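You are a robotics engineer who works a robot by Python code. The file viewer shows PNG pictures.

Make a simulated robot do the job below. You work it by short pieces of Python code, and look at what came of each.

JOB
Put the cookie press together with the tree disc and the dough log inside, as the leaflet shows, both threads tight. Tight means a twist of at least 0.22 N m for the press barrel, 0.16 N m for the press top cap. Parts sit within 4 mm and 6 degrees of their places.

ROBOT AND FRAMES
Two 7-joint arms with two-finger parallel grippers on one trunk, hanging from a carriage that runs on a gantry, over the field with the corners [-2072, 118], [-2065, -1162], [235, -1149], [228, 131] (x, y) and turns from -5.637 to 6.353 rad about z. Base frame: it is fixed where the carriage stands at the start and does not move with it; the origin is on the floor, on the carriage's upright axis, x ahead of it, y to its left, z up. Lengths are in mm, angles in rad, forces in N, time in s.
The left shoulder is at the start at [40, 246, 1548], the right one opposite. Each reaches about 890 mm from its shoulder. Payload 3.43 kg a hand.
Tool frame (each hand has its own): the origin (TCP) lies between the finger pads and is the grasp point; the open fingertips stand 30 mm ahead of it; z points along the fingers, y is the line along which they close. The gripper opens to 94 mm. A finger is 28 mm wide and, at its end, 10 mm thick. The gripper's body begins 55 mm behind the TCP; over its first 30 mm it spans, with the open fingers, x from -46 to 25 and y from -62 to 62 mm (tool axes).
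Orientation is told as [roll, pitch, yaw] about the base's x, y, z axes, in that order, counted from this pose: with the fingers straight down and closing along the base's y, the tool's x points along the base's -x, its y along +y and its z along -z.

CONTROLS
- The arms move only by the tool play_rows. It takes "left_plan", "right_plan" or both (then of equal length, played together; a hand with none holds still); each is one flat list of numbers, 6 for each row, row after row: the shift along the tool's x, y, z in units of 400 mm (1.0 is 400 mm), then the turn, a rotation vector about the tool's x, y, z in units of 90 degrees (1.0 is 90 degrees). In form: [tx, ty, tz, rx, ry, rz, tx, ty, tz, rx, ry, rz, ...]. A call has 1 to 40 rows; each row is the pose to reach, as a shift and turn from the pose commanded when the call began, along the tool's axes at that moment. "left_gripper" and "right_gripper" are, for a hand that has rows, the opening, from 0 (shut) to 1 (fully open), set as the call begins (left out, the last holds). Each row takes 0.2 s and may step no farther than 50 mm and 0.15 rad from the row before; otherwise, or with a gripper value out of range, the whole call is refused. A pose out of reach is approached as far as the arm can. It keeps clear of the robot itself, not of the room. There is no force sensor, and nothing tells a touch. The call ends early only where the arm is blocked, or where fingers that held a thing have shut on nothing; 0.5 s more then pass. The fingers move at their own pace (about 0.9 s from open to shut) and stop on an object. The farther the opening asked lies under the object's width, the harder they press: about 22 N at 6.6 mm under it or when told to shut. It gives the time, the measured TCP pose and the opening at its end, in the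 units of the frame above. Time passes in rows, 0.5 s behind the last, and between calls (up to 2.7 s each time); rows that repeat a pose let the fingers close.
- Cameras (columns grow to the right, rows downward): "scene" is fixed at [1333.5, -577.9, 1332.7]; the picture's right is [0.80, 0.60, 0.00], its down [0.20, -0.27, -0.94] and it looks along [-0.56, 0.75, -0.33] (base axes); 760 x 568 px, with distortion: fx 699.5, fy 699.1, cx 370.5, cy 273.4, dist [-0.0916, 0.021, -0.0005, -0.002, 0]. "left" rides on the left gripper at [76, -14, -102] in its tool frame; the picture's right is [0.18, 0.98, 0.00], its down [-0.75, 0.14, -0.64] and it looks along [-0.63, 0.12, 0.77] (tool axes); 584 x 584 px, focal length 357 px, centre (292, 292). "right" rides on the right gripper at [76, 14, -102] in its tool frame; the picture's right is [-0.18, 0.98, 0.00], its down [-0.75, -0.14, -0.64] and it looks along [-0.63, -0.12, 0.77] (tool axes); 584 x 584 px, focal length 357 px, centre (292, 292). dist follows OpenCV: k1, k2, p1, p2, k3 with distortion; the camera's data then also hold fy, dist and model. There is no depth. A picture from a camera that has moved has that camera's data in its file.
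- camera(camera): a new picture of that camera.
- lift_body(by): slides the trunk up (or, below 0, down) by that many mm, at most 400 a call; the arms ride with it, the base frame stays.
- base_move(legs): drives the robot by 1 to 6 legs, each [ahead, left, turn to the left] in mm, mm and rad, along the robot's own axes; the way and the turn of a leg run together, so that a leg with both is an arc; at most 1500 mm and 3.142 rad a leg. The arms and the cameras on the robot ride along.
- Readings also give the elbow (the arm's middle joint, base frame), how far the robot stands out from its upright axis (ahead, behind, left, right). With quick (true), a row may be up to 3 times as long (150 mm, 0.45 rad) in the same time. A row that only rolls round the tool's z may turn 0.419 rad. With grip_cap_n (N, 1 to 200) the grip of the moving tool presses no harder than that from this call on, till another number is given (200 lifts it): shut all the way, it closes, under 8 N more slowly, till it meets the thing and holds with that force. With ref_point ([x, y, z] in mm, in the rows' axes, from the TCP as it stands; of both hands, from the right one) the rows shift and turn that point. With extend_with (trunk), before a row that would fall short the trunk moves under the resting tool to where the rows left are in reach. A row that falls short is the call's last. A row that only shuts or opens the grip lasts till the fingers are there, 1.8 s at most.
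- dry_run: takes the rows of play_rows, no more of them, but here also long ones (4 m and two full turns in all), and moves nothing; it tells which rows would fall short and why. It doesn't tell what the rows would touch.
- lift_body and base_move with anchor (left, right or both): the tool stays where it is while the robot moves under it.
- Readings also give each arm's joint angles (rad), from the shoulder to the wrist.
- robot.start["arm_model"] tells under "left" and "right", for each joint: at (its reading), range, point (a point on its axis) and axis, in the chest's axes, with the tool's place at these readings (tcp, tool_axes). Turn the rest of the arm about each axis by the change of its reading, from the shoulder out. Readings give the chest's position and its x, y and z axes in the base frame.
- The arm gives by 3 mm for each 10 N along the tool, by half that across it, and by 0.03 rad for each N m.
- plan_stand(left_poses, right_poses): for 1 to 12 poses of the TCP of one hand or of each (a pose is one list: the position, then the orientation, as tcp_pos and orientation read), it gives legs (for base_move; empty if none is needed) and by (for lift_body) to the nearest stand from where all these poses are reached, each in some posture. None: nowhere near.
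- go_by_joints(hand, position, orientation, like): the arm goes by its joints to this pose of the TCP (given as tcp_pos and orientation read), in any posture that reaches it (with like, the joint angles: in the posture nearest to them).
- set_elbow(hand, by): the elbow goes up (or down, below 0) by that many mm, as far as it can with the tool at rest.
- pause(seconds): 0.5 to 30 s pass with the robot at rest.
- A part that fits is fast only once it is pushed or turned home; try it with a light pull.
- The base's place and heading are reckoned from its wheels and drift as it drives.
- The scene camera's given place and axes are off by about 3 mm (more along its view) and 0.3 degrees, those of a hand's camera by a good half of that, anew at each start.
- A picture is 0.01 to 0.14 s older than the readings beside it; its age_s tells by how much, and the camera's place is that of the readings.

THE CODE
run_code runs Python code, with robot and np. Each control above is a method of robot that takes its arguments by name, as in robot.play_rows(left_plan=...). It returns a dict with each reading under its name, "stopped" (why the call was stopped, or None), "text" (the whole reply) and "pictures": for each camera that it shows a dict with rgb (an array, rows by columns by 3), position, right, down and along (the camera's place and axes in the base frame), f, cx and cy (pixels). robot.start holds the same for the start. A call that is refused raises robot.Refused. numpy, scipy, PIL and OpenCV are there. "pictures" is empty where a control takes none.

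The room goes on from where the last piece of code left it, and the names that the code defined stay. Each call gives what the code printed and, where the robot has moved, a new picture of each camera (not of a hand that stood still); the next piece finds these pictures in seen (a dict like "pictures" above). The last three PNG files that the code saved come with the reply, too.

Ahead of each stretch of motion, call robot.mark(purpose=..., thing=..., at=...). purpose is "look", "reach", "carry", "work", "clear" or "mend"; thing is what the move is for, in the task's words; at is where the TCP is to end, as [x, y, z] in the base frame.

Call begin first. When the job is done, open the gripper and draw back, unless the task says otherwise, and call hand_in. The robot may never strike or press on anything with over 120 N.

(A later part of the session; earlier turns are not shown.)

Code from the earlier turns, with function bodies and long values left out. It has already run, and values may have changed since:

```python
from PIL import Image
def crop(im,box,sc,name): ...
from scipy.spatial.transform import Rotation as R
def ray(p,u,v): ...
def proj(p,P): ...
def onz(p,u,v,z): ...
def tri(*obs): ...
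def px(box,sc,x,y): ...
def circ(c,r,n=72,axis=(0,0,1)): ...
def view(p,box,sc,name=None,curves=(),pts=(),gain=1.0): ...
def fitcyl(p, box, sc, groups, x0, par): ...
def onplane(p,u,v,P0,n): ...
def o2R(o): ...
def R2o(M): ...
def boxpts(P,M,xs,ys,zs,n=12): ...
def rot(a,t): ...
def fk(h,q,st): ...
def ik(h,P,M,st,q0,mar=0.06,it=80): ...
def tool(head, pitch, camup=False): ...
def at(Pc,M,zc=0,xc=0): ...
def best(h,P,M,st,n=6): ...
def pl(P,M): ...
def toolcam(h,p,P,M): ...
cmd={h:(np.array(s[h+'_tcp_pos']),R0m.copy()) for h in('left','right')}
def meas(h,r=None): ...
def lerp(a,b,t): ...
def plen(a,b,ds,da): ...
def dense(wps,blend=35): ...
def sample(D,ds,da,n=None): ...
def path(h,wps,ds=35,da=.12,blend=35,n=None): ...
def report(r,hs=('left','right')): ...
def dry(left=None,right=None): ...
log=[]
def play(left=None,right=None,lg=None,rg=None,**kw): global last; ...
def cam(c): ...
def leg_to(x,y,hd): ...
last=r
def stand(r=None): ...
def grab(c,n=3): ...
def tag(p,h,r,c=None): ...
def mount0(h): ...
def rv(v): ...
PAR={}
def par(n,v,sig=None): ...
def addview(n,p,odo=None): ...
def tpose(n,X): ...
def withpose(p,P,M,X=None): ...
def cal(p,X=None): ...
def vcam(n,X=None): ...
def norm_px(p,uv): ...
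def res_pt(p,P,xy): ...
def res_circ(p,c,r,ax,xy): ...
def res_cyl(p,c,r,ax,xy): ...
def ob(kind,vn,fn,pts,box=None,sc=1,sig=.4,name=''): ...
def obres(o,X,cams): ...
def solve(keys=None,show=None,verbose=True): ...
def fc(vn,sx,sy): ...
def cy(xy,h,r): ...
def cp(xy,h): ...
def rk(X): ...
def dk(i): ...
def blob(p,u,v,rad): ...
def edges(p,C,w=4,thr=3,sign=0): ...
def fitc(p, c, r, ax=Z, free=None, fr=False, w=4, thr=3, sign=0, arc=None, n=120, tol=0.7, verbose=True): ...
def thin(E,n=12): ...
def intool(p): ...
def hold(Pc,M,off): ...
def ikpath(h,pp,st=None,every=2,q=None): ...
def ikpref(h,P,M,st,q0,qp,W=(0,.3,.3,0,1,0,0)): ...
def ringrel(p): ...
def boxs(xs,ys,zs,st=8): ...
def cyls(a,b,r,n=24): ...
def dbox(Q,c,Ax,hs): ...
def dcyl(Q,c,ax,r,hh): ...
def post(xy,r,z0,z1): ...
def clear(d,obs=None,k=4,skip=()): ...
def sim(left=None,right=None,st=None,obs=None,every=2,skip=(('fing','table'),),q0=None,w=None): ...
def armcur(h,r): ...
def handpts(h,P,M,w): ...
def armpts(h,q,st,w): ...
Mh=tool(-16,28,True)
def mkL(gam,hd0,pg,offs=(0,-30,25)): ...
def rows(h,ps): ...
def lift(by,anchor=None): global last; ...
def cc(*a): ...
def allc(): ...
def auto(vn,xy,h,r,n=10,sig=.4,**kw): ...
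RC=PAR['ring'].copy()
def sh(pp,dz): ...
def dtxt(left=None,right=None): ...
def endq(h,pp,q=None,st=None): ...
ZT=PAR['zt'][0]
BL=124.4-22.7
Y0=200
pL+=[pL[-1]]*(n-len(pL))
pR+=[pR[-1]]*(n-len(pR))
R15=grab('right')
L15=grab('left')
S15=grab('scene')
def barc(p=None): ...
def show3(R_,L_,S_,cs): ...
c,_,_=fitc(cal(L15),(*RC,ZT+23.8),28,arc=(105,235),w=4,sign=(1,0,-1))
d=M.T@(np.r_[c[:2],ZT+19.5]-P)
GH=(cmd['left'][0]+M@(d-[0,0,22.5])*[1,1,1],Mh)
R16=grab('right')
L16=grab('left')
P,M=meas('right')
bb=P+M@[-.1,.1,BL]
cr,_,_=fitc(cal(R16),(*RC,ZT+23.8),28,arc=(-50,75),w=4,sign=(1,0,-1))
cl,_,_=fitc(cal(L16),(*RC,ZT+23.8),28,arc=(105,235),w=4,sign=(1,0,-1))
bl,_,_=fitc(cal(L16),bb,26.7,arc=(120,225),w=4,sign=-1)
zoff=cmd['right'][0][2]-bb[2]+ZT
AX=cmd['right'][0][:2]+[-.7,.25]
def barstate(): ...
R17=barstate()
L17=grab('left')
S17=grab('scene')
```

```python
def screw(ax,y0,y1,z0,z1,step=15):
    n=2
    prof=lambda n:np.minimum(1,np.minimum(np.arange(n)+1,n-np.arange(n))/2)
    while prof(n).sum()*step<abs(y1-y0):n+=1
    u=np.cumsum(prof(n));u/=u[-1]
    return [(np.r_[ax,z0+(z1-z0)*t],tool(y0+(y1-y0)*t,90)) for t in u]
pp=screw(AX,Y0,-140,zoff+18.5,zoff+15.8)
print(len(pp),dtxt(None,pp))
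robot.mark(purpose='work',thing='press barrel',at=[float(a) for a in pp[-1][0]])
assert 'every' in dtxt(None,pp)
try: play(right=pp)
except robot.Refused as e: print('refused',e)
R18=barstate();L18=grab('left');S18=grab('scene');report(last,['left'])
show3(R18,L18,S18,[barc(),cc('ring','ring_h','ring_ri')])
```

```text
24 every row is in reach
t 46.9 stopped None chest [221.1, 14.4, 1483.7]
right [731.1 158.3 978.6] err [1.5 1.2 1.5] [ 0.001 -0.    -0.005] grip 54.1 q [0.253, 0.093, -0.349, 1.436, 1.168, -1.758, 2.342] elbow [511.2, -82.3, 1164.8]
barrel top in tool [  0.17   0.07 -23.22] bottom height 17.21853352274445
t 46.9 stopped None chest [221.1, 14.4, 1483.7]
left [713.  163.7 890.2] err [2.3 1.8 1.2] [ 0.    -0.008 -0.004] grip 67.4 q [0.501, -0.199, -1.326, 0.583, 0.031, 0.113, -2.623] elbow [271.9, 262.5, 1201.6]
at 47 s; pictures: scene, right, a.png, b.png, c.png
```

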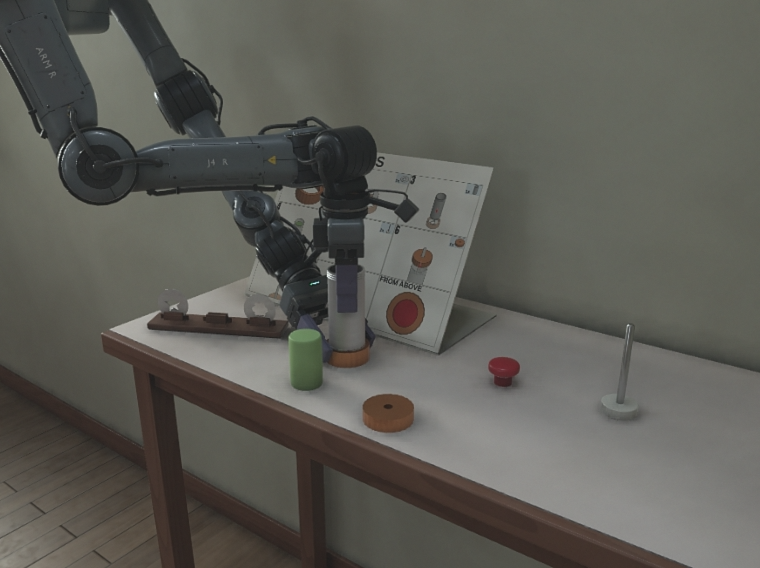

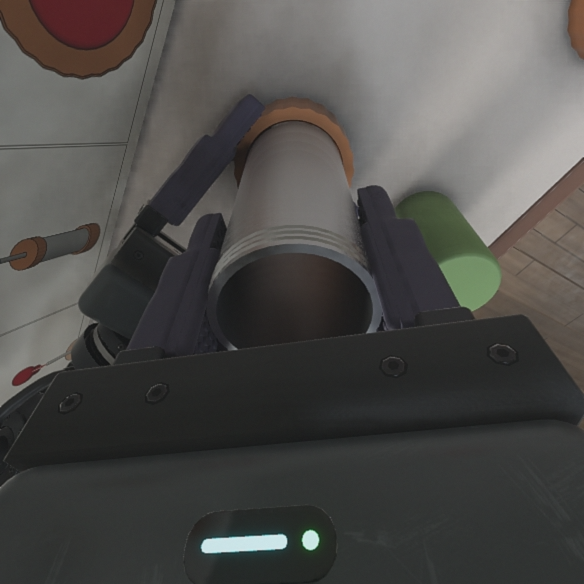

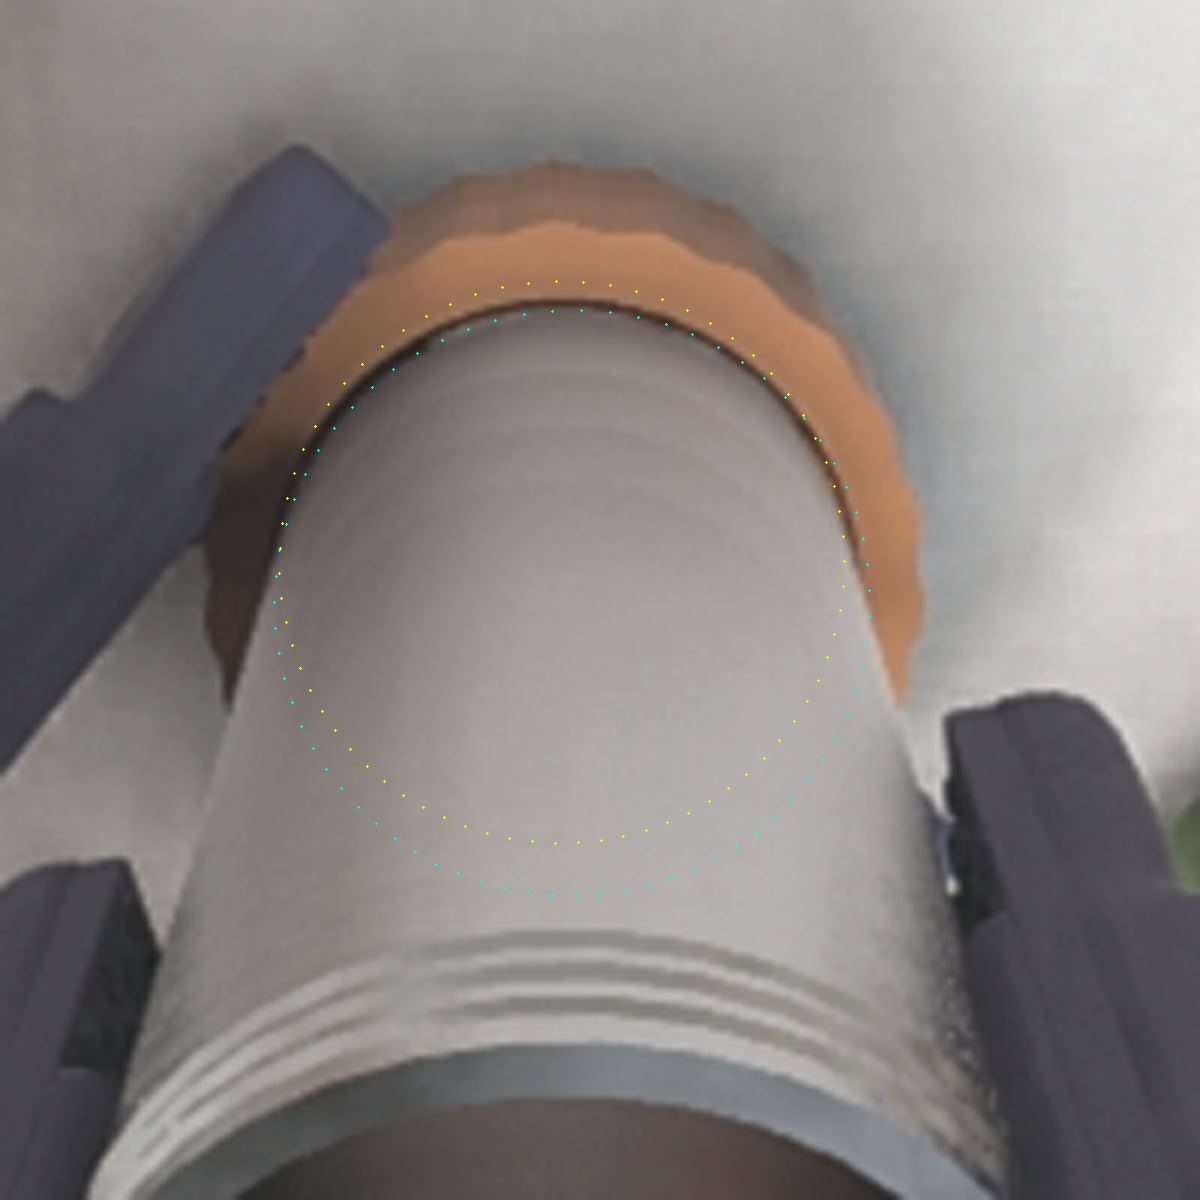

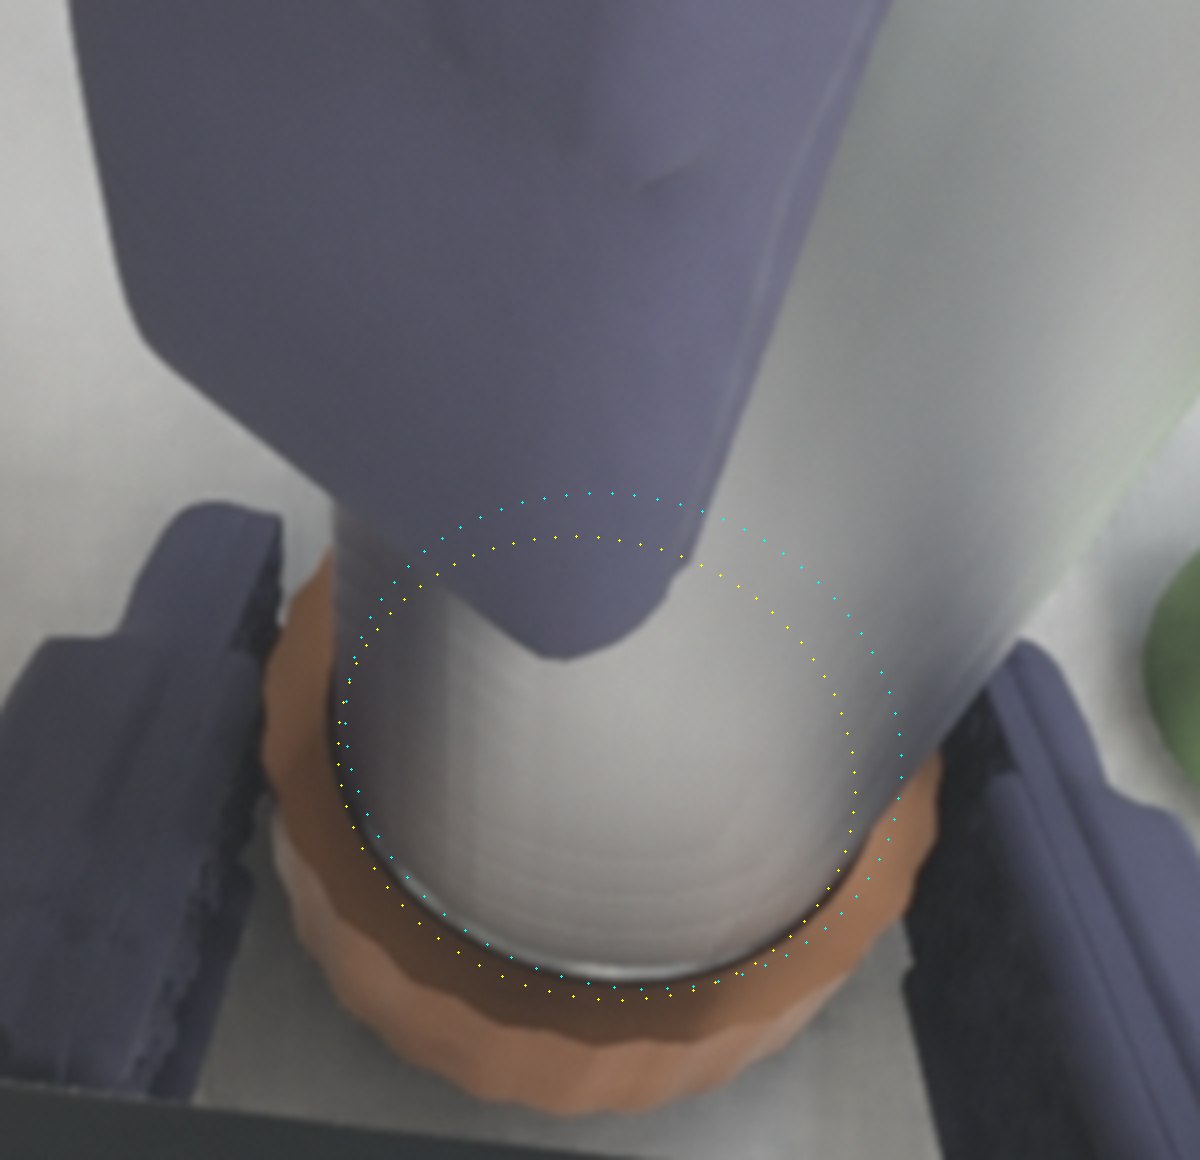

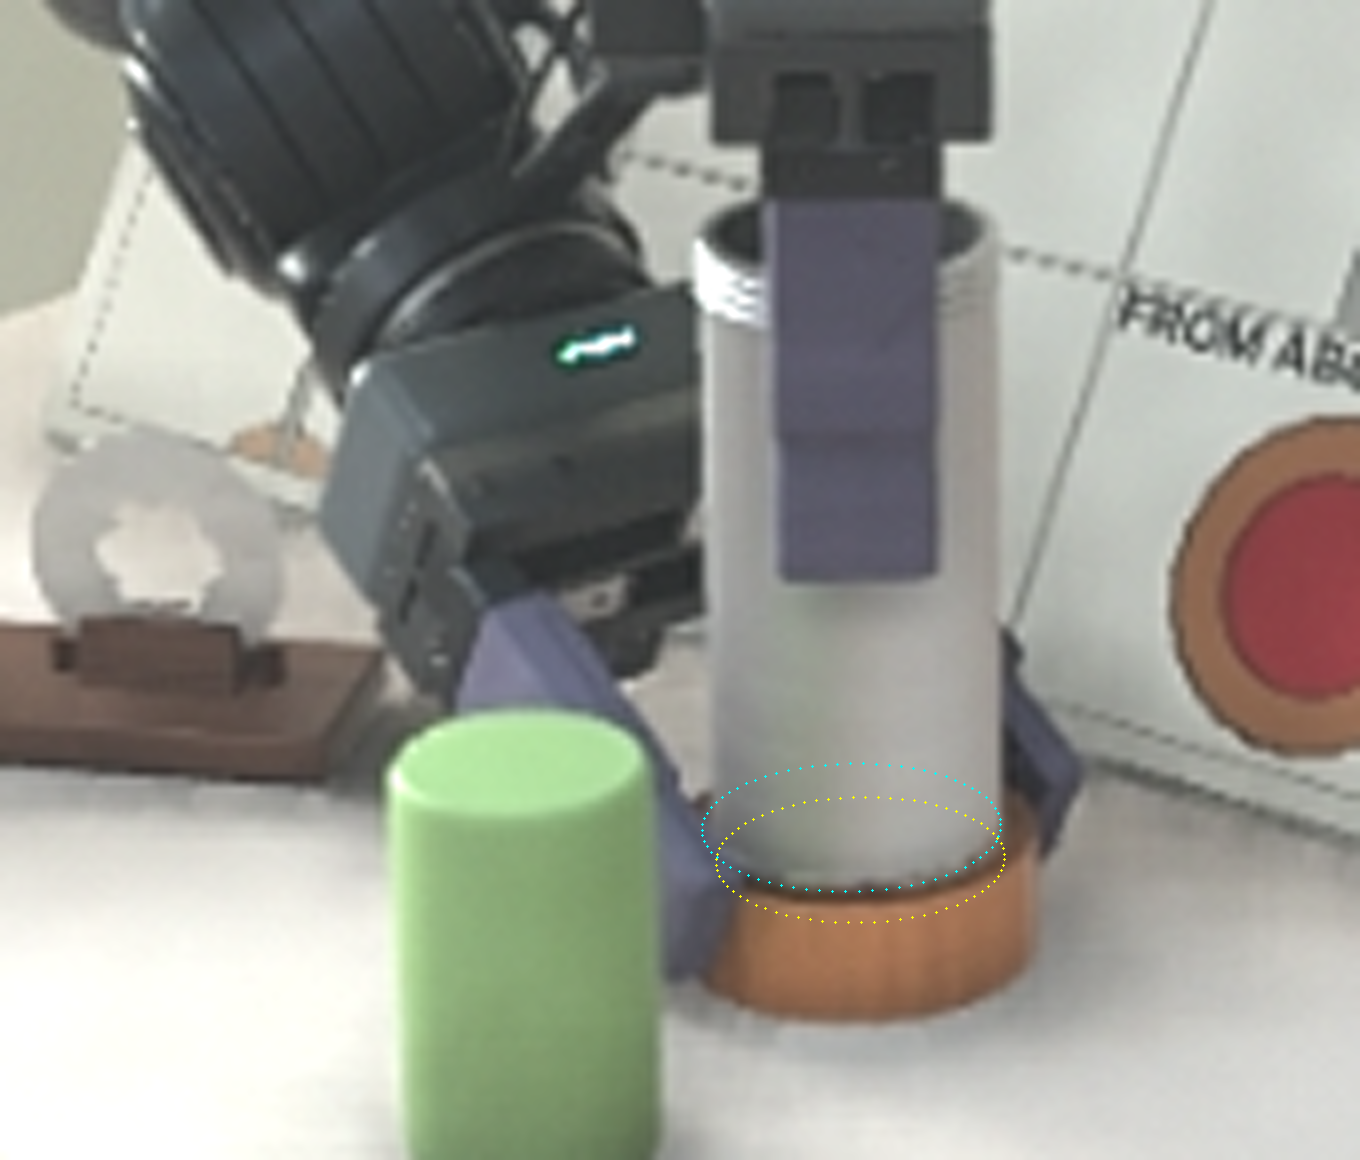

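```python
zc_=cmd['right'][0][2]
back=[cmd['right']]*2+screw(AX,-140,Y0,zc_,zc_+.5,22)
t=dtxt(None,back);print(t);assert 'every' in t
play(right=back,rg=61)
e0=R.from_matrix(meas('right')[1]@cmd['right'][1].T).as_rotvec()
barstate()
pp=[cmd['right']]*3+screw(AX,Y0,10,zc_+.5,zc_-1.8,15)
t=dtxt(None,pp);print(t);assert 'every' in t
play(right=pp,rg=0,grip_cap_n=13)
R19=barstate();L19=grab('left');report(last,['left'])
```

```text
every row is in reach
t 51.5 stopped None chest [221.0, 14.4, 1483.6]
right [731.3 158.  978.4] err [1.7 0.9 0.8] [ 0.003 -0.001  0.005] grip 60.8 q [0.248, -0.105, 0.311, 1.438, -1.173, -1.754, -1.873] elbow [478.6, -48.4, 1165.9]
barrel top in tool [ -0.67  -0.06 -23.37] bottom height 17.1629009888552
every row is in reach
t 55.9 stopped None chest [221.0, 14.4, 1483.6]
right [730.2 156.7 976.4] err [ 0.6 -0.4  1.1] [ 0.003 -0.007 -0.001] grip 53.9 q [0.127, 0.026, -0.112, 1.571, 0.302, -1.696, 0.368] elbow [473.7, -92.9, 1151.5]
barrel top in tool [  3.59   0.76 -25.24] bottom height 17.00485350175518
t 55.9 stopped None chest [221.0, 14.4, 1483.6]
left [712.7 163.5 890.3] err [2.  1.6 1.3] [-0.001 -0.007 -0.007] grip 67.3 q [0.501, -0.197, -1.326, 0.586, 0.028, 0.112, -2.621] elbow [269.7, 266.6, 1201.4]
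at 56 s; pictures: scene, right
```

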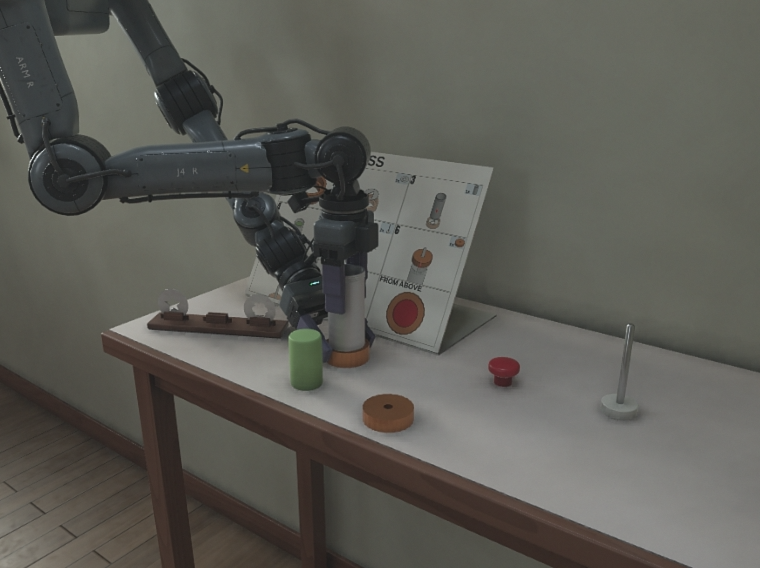

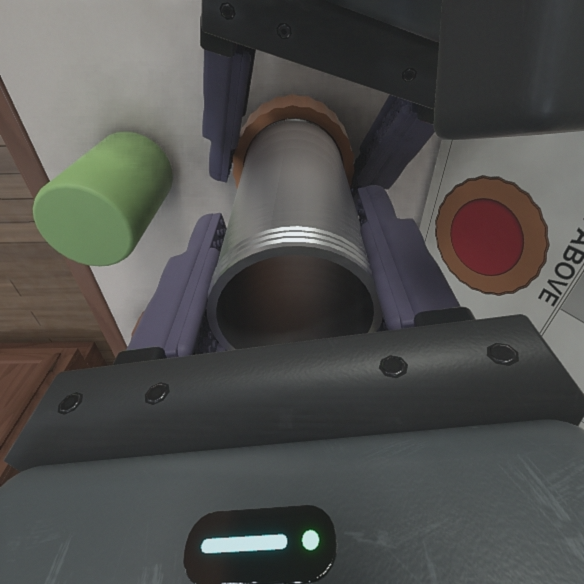

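```python
def barstate():
    R_=grab('right',3);P,M=meas('right')
    bt,_,_=fitc(intool(R_),(0,0,-23.4),PAR['bar_ri'][0],free=np.eye(3),sign=1,w=3,thr=1.5,arc=(-100,120))
    print('barrel top in tool',bt,'bottom height',(P+M@bt)[2]-124.4-ZT);return R_
R19=barstate()
for c_,r_ in log[-7:]:
    with np.printoptions(precision=4): print(r_['clock'],[R.from_matrix(meas(h,r_)[1]@c_[h][1].T).as_rotvec() for h in('left','right')],r_['right_tcp_pos'],r_['left_tcp_pos'])
Image.fromarray(np.hstack([view(p,(185,190,395,350),4,gain=1.6) for p in(L18,L19)])).save('a.png')
Image.fromarray(np.hstack([view(p,(195,85,395,360),4,gain=1.6) for p in(R18,R19)])).save('b.png')
```

```text
circle [  0.02   0.22 -24.06] 23.94 inliers 107 / 110 rms 0.15
barrel top in tool [  0.02   0.22 -24.06] bottom height 15.855009052822197
35.9 [array([ 0.0011, -0.0012,  0.0013]), array([-0.    , -0.002 , -0.0016])] [900.5, 136.9, 961.9] [665.2, 175.2, 938.0]
39.2 [array([ 0.0011, -0.0012,  0.0033]), array([-0.0026,  0.0012, -0.0025])] [732.0, 158.0, 993.7] [711.0, 162.2, 891.5]
40.3 [array([ 0.0007, -0.0043, -0.0058]), array([-0.0007,  0.0019, -0.0045])] [732.5, 157.9, 993.5] [712.9, 161.6, 890.7]
41.7 [array([-0.0002, -0.004 , -0.0056]), array([-0.0007,  0.0019, -0.0045])] [730.2, 158.9, 982.5] [712.9, 162.0, 890.7]
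46.9 [array([ 0.    , -0.0082, -0.0039]), array([ 0.0014, -0.0001, -0.0045])] [731.1, 158.3, 978.6] [713.0, 163.7, 890.2]
51.5 [array([ 0.0013, -0.0055, -0.006 ]), array([ 0.0026, -0.0012,  0.0045])] [731.3, 158.0, 978.4] [712.7, 163.4, 890.2]
55.9 [array([-0.001 , -0.0069, -0.0066]), array([ 0.0032, -0.0065, -0.0005])] [730.2, 156.7, 976.4] [712.7, 163.5, 890.3]
at 56 s; pictures: a.png, b.png
```

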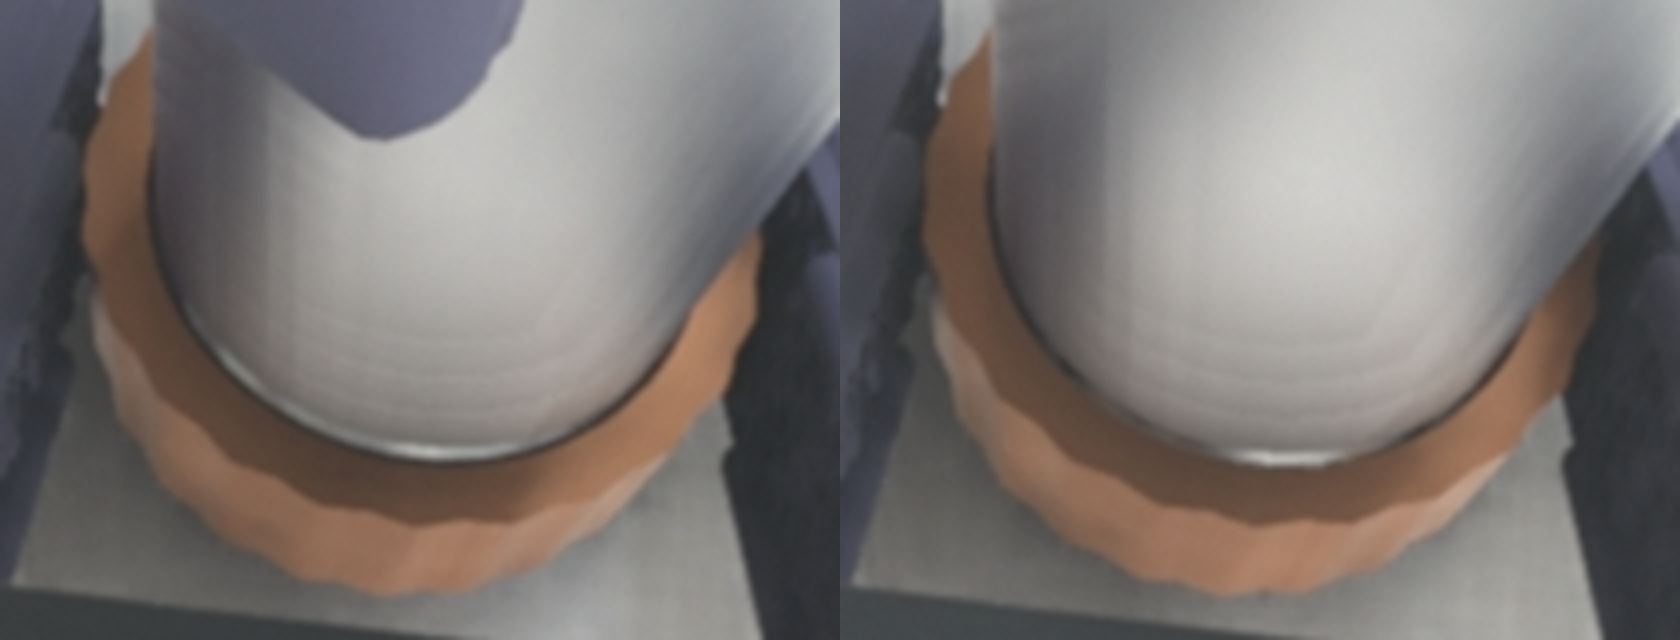

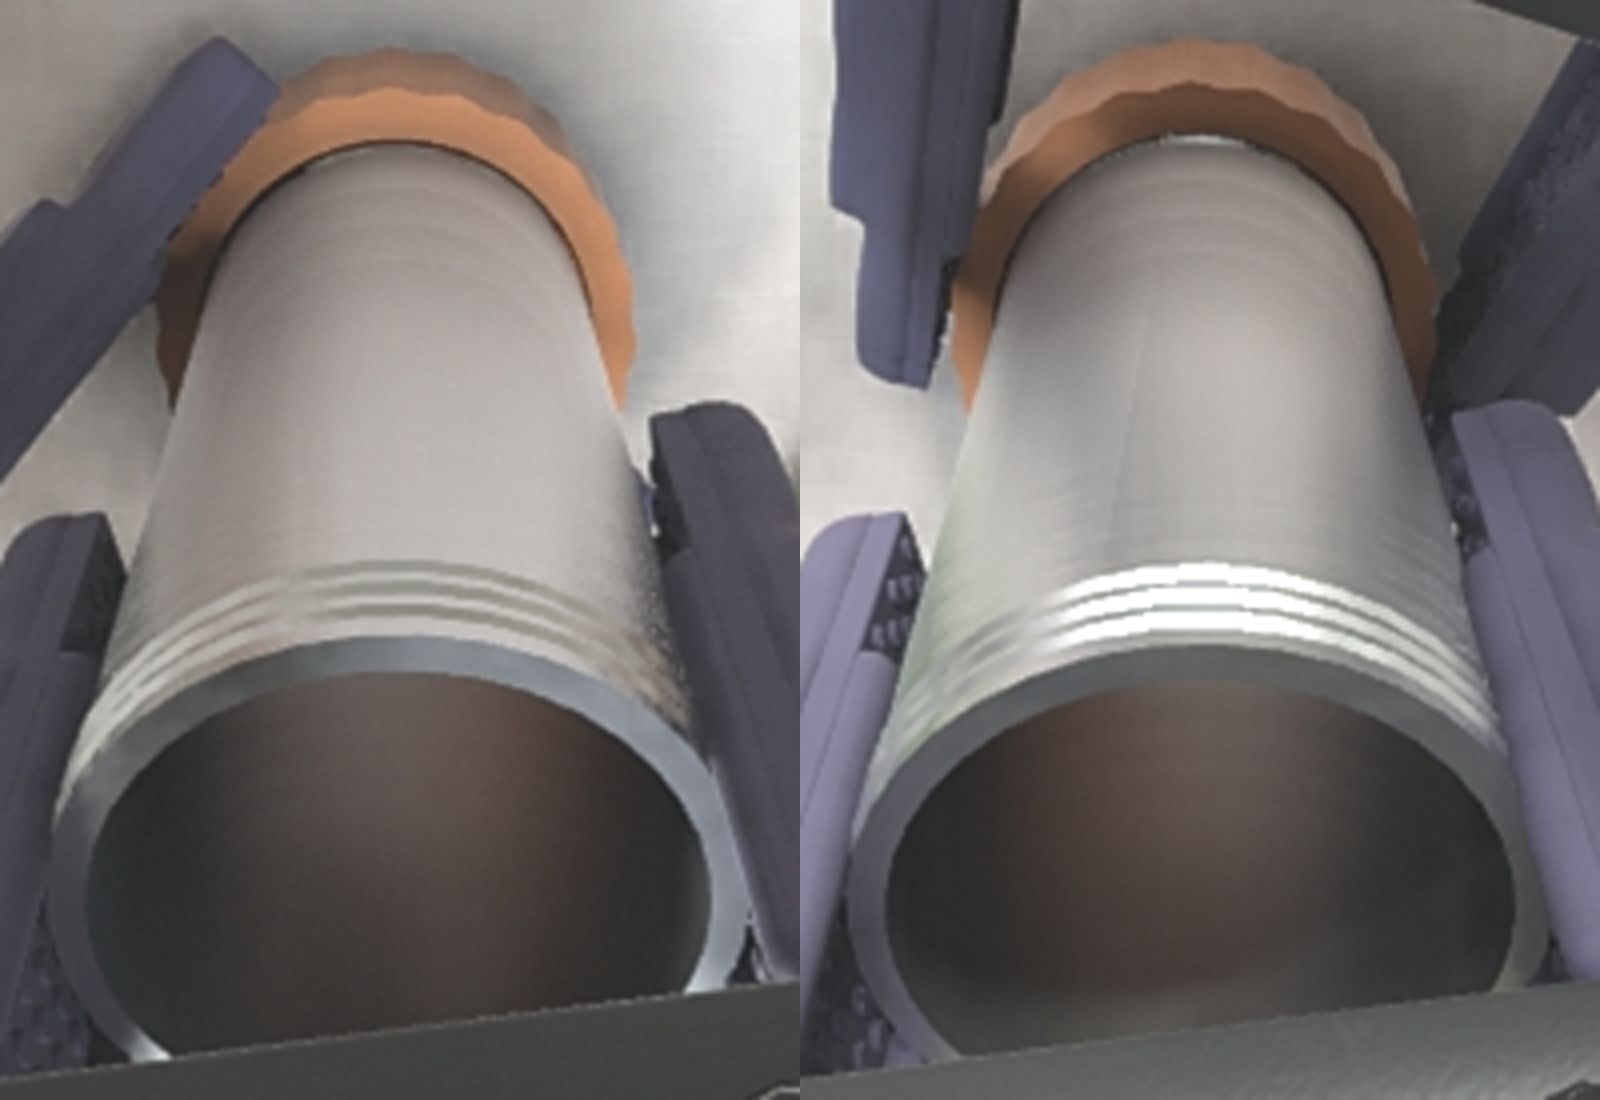

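```python
zc_=cmd['right'][0][2]
pp=[cmd['right']]+screw(AX,10,-35,zc_,zc_-.3,12)
t=dtxt(None,pp);print(t);assert 'every' in t
play(right=pp,rg=0,grip_cap_n=200)
R20=barstate();L20=grab('left');report(last,['left'])
Image.fromarray(np.hstack([view(p,(185,190,395,350),4,gain=1.6) for p in(L19,L20)])).save('a.png')
Image.fromarray(np.hstack([view(p,(195,85,395,360),4,gain=1.6) for p in(R19,R20)])).save('b.png')
```

```text
every row is in reach
t 57.4 stopped None chest [221.0, 14.4, 1483.6]
right [730.5 156.6 976. ] err [ 0.9 -0.5  1. ] [-0.    -0.002 -0.004] grip 53.5 q [0.164, 0.054, -0.208, 1.532, 0.654, -1.71, 0.897] elbow [488.2, -94.0, 1155.8]
circle [  0.1    0.15 -24.06] 23.94 inliers 95 / 99 rms 0.17
barrel top in tool [  0.1    0.15 -24.06] bottom height 15.451119044136703
t 57.4 stopped None chest [221.0, 14.4, 1483.6]
left [712.9 163.5 890.4] err [2.2 1.6 1.4] [ 0.002 -0.004 -0.008] grip 67.3 q [0.503, -0.195, -1.326, 0.59, 0.028, 0.106, -2.623] elbow [269.7, 266.6, 1201.4]
at 57 s; pictures: scene, right, a.png, b.png
```

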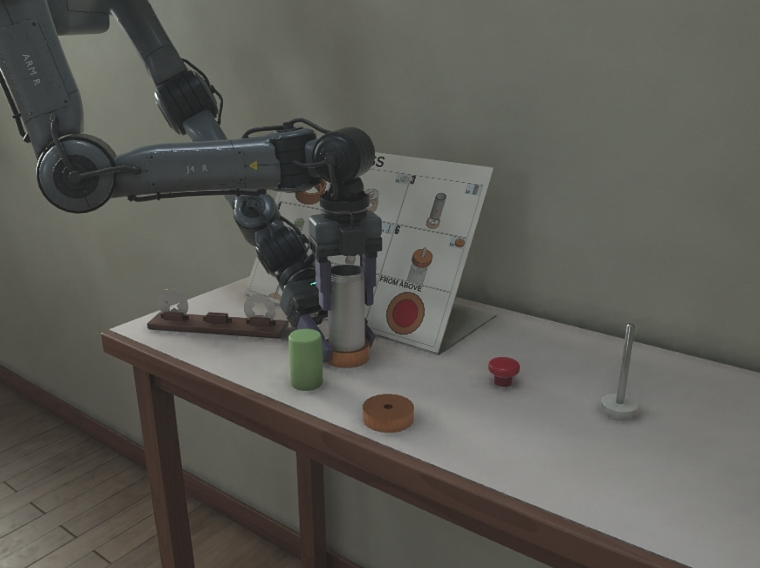

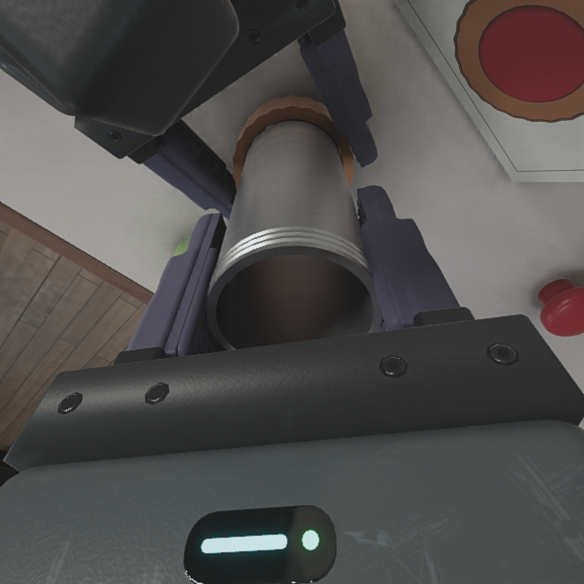

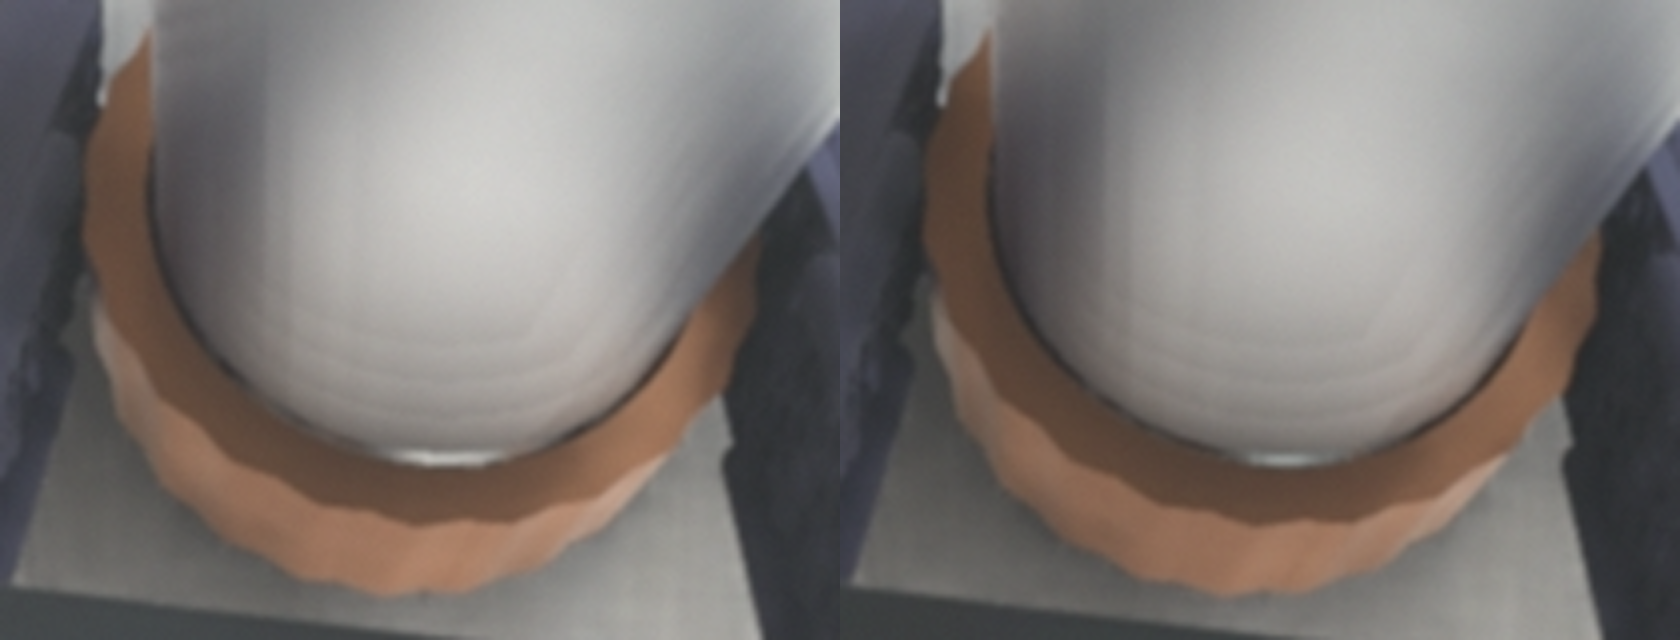

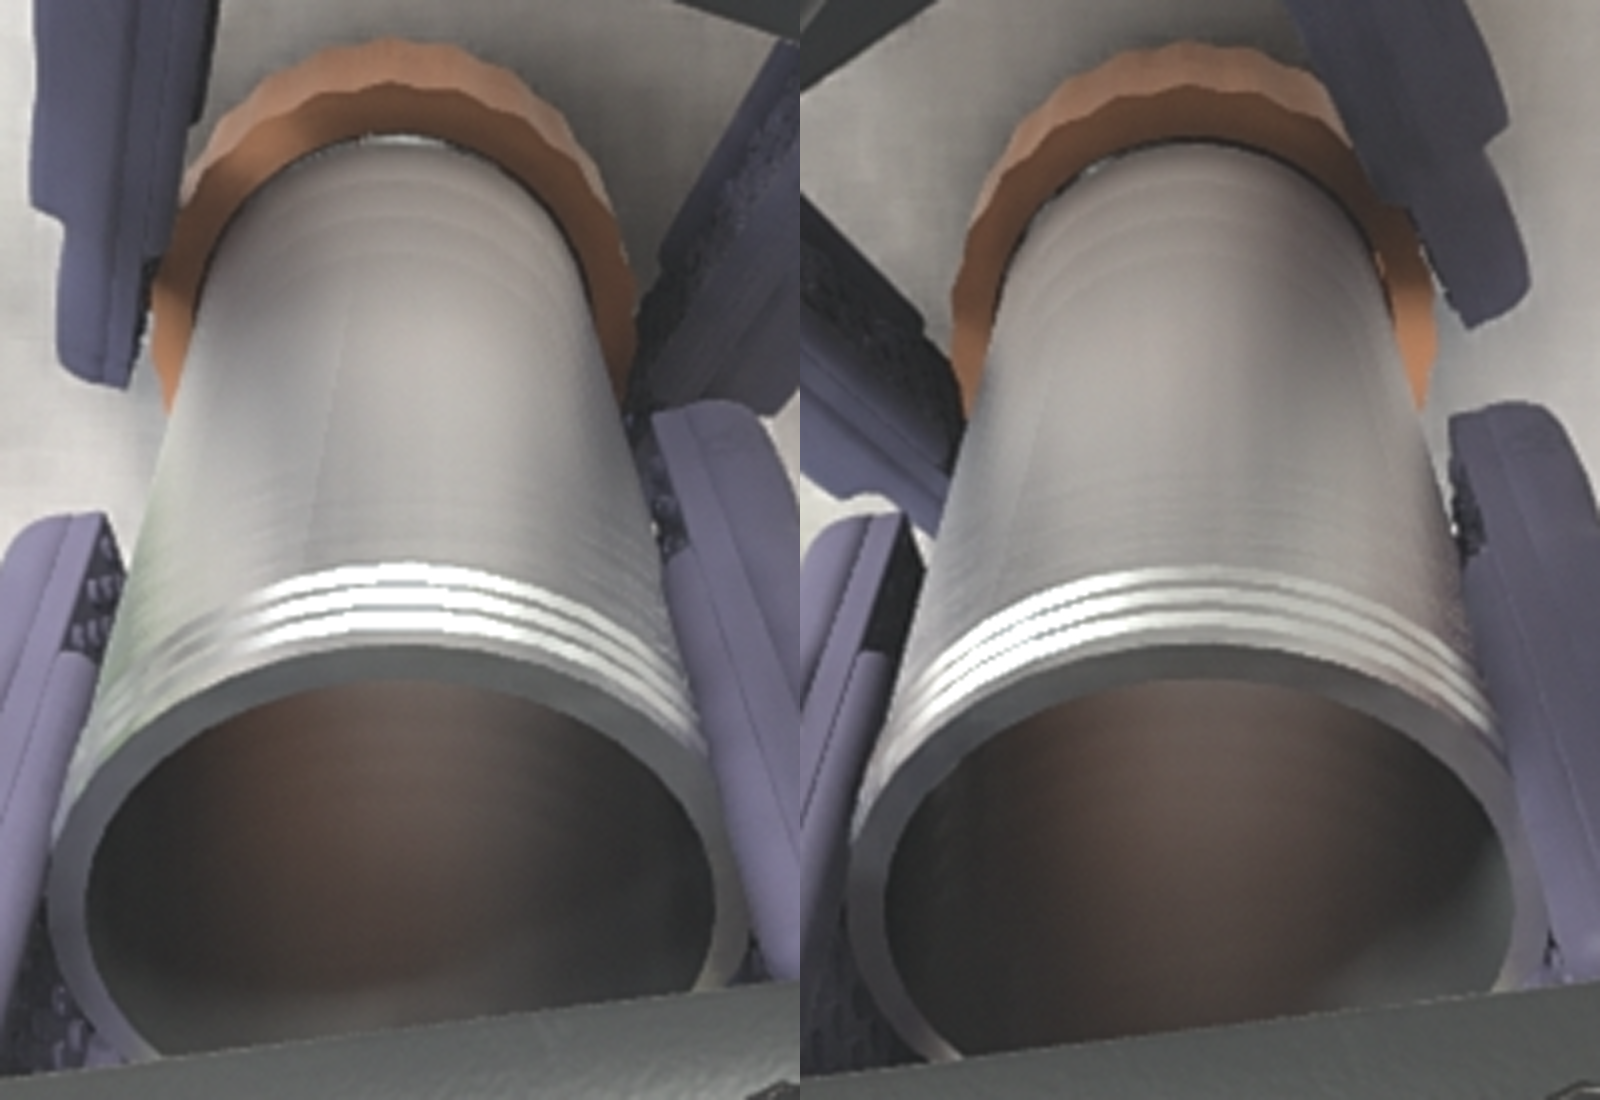

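```python
zc_=cmd['right'][0][2]
pp=screw(AX,-35,-140,zc_,zc_-.8,14)
t=dtxt(None,pp);print(t);assert 'every' in t
try: play(right=pp)
except RuntimeError: pass
R21=barstate();L21=grab('left');report(last,['left'])
Image.fromarray(np.hstack([view(p,(185,190,395,350),4,gain=1.6) for p in(L20,L21)])).save('a.png')
Image.fromarray(np.hstack([view(p,(195,85,395,360),4,gain=1.6) for p in(R18,R21)])).save('b.png')
```

```text
every row is in reach
t 59.4 stopped None chest [221.0, 14.4, 1483.6]
right [731.6 158.  975. ] err [2.  0.9 0.8] [-0.001  0.002  0.   ] grip 53.5 q [0.262, 0.086, -0.351, 1.414, 1.215, -1.751, 2.288] elbow [511.9, -78.0, 1163.4]
circle [  0.25   0.11 -23.92] 23.94 inliers 117 / 118 rms 0.13
barrel top in tool [  0.25   0.11 -23.92] bottom height 14.317212899269975
t 59.4 stopped None chest [221.0, 14.4, 1483.6]
left [713.  163.5 890.2] err [2.3 1.6 1.2] [-0.001 -0.006 -0.008] grip 67.3 q [0.501, -0.197, -1.326, 0.586, 0.03, 0.112, -2.621] elbow [269.7, 266.6, 1201.4]
at 59 s; pictures: scene, right, a.png, b.png
```

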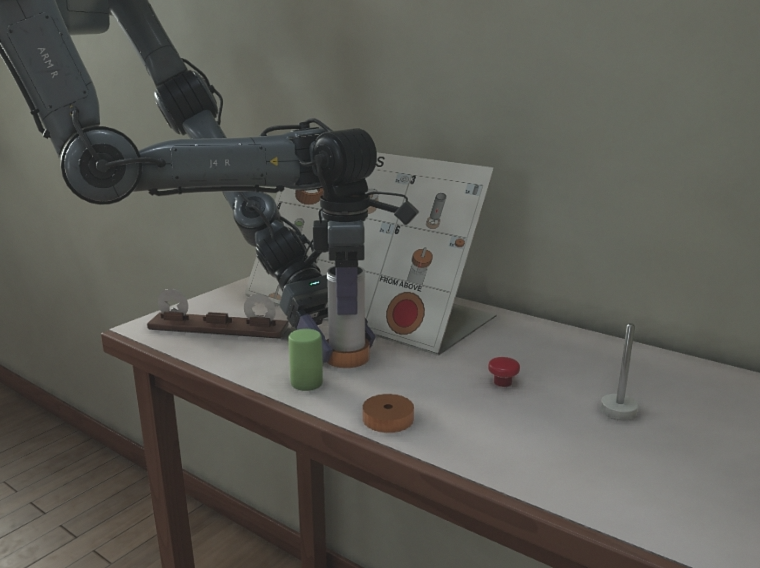

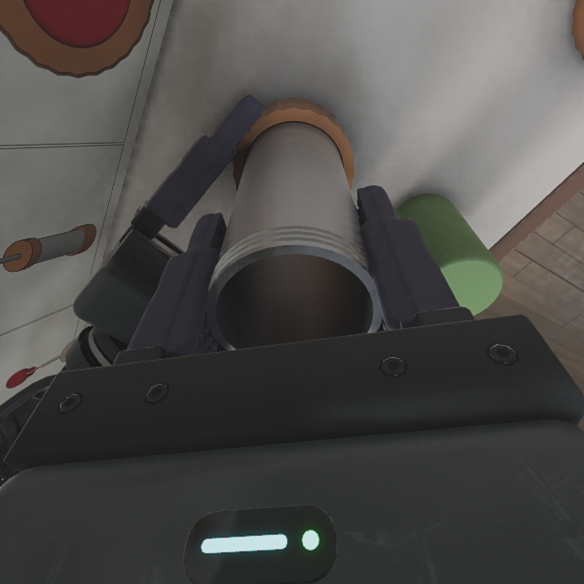

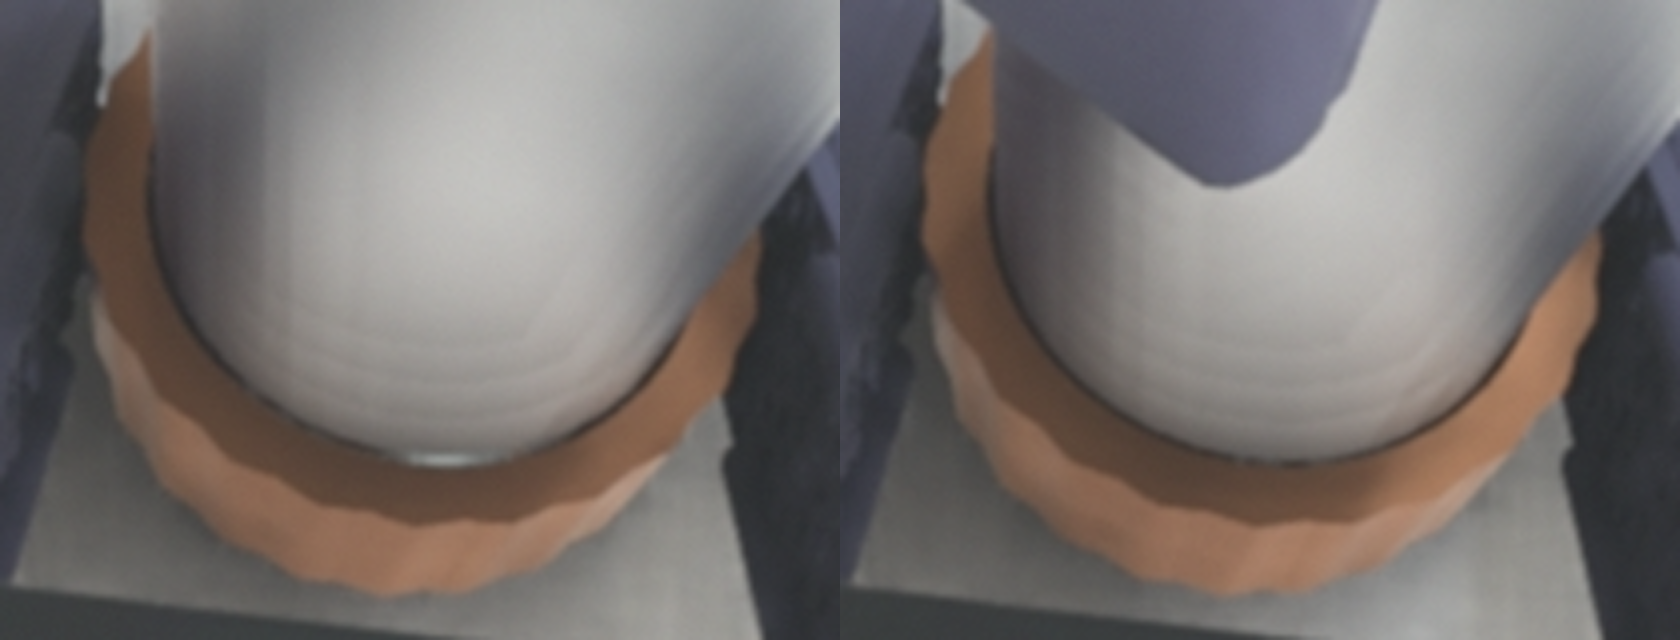

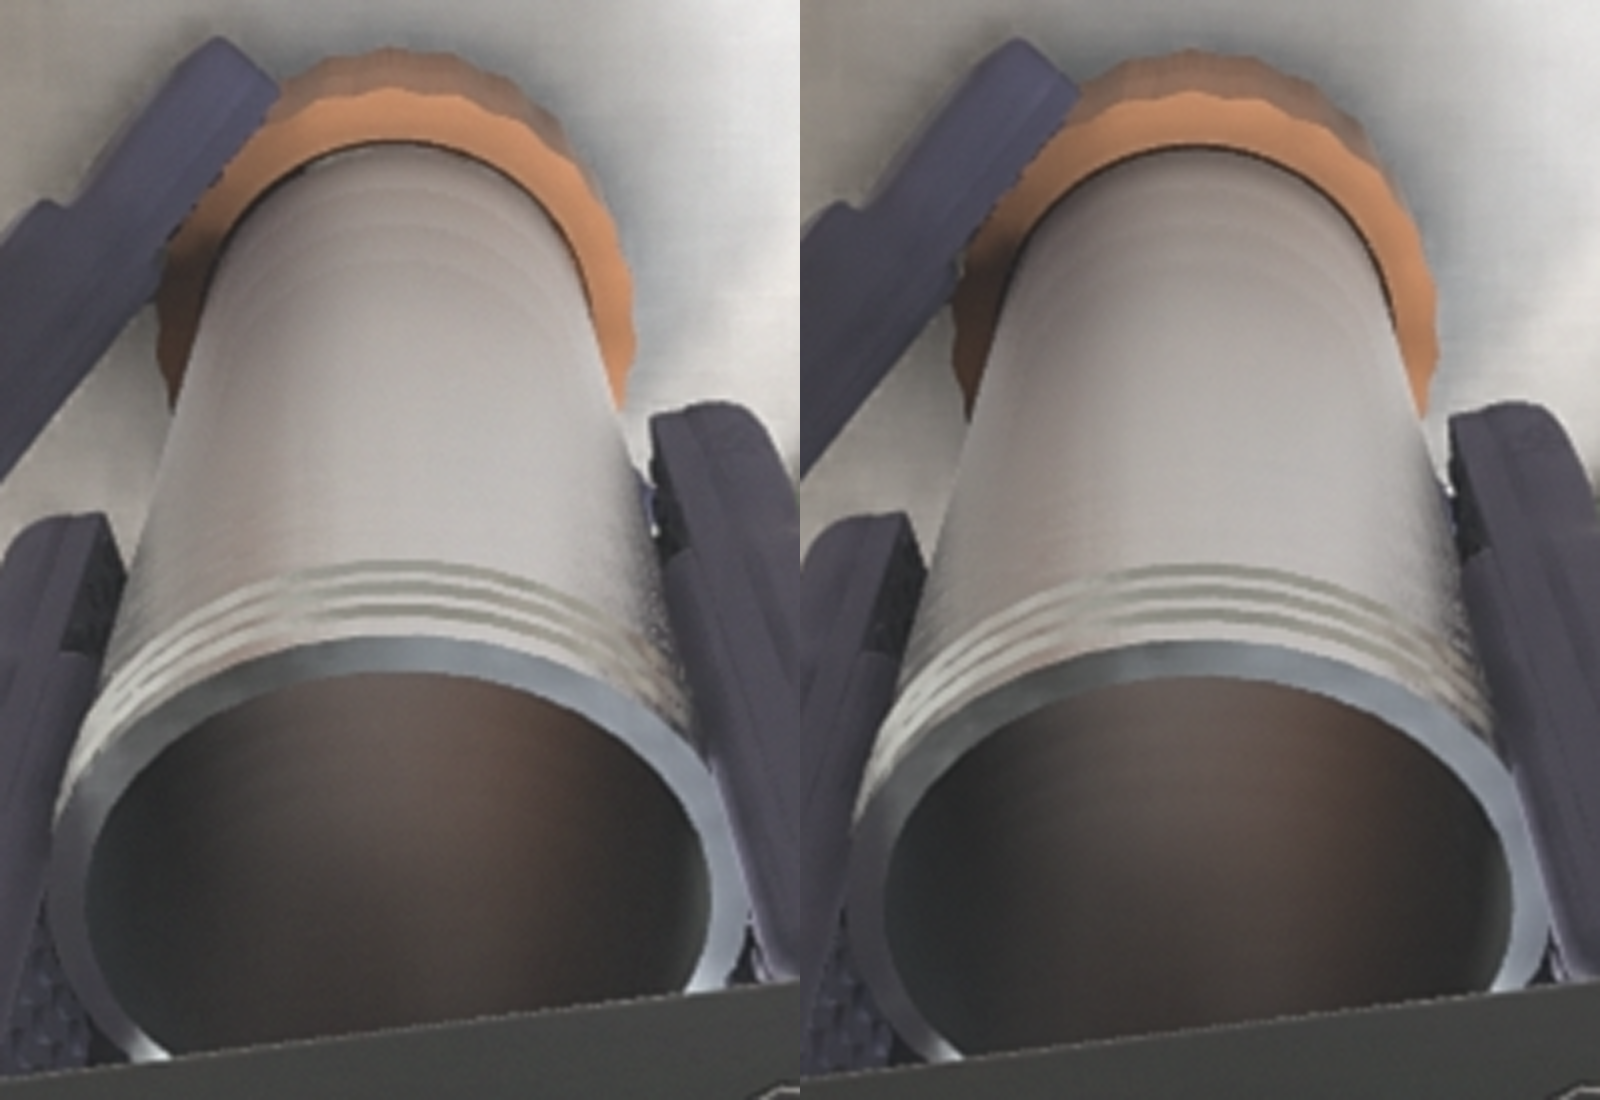

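```python
zc_=cmd['right'][0][2]
back=[cmd['right']]*2+screw(AX,-140,Y0,zc_,zc_,22)
t=dtxt(None,back);print(t);assert 'every' in t
play(right=back,rg=61)
barstate()
play(right=[cmd['right']],rg=0)
R22=barstate()
pp=screw(AX,Y0,95,zc_,zc_-1.2,12)
t=dtxt(None,pp);print(t);assert 'every' in t
try: play(right=pp)
except RuntimeError: pass
R23=barstate();L23=grab('left');report(last,['left'])
Image.fromarray(np.hstack([view(p,(185,190,395,350),4,gain=1.6) for p in(L21,L23)])).save('a.png')
Image.fromarray(np.hstack([view(p,(195,85,395,360),4,gain=1.6) for p in(R22,R23)])).save('b.png')
```

```text
every row is in reach
t 64.2 stopped None chest [221.1, 14.4, 1483.5]
right [732.1 158.3 974.5] err [2.5 1.2 0.3] [0.003 0.002 0.004] grip 60.6 q [0.25, -0.093, 0.297, 1.422, -1.175, -1.74, -1.859] elbow [480.9, -48.1, 1160.9]
circle [ -0.96   0.14 -24.23] 23.94 inliers 115 / 115 rms 0.13
barrel top in tool [ -0.96   0.14 -24.23] bottom height 14.12695439101526
t 65.5 stopped None chest [221.0, 14.4, 1483.5]
right [731.7 157.8 974.7] err [2.1 0.7 0.5] [ 0.002 -0.     0.001] grip 52.6 q [0.248, -0.093, 0.297, 1.426, -1.175, -1.74, -1.855] elbow [480.9, -48.1, 1160.9]
circle [  0.34   0.05 -24.21] 23.94 inliers 117 / 118 rms 0.16
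barrel top in tool [  0.34   0.05 -24.21] bottom height 14.300757034005755
every row is in reach
t 68.2 stopped None chest [220.9, 14.4, 1483.5]
right [730.5 158.2 974.2] err [0.9 1.1 1.2] [-0.     0.005  0.014] grip 54.1 q [0.138, -0.038, 0.086, 1.553, -0.367, -1.7, -0.653] elbow [465.0, -84.1, 1156.5]
circle [  0.28   0.14 -24.64] 23.94 inliers 116 / 116 rms 0.11
barrel top in tool [  0.28   0.14 -24.64] bottom height 14.232921770613189
t 68.2 stopped None chest [220.9, 14.4, 1483.5]
left [713.1 163.9 889.1] err [2.4 2.  0.1] [ 0.003  0.004 -0.017] grip 66.4 q [0.508, -0.194, -1.33, 0.588, 0.012, 0.108, -2.62] elbow [269.9, 263.9, 1201.4]
at 68 s; pictures: scene, right, a.png, b.png
```

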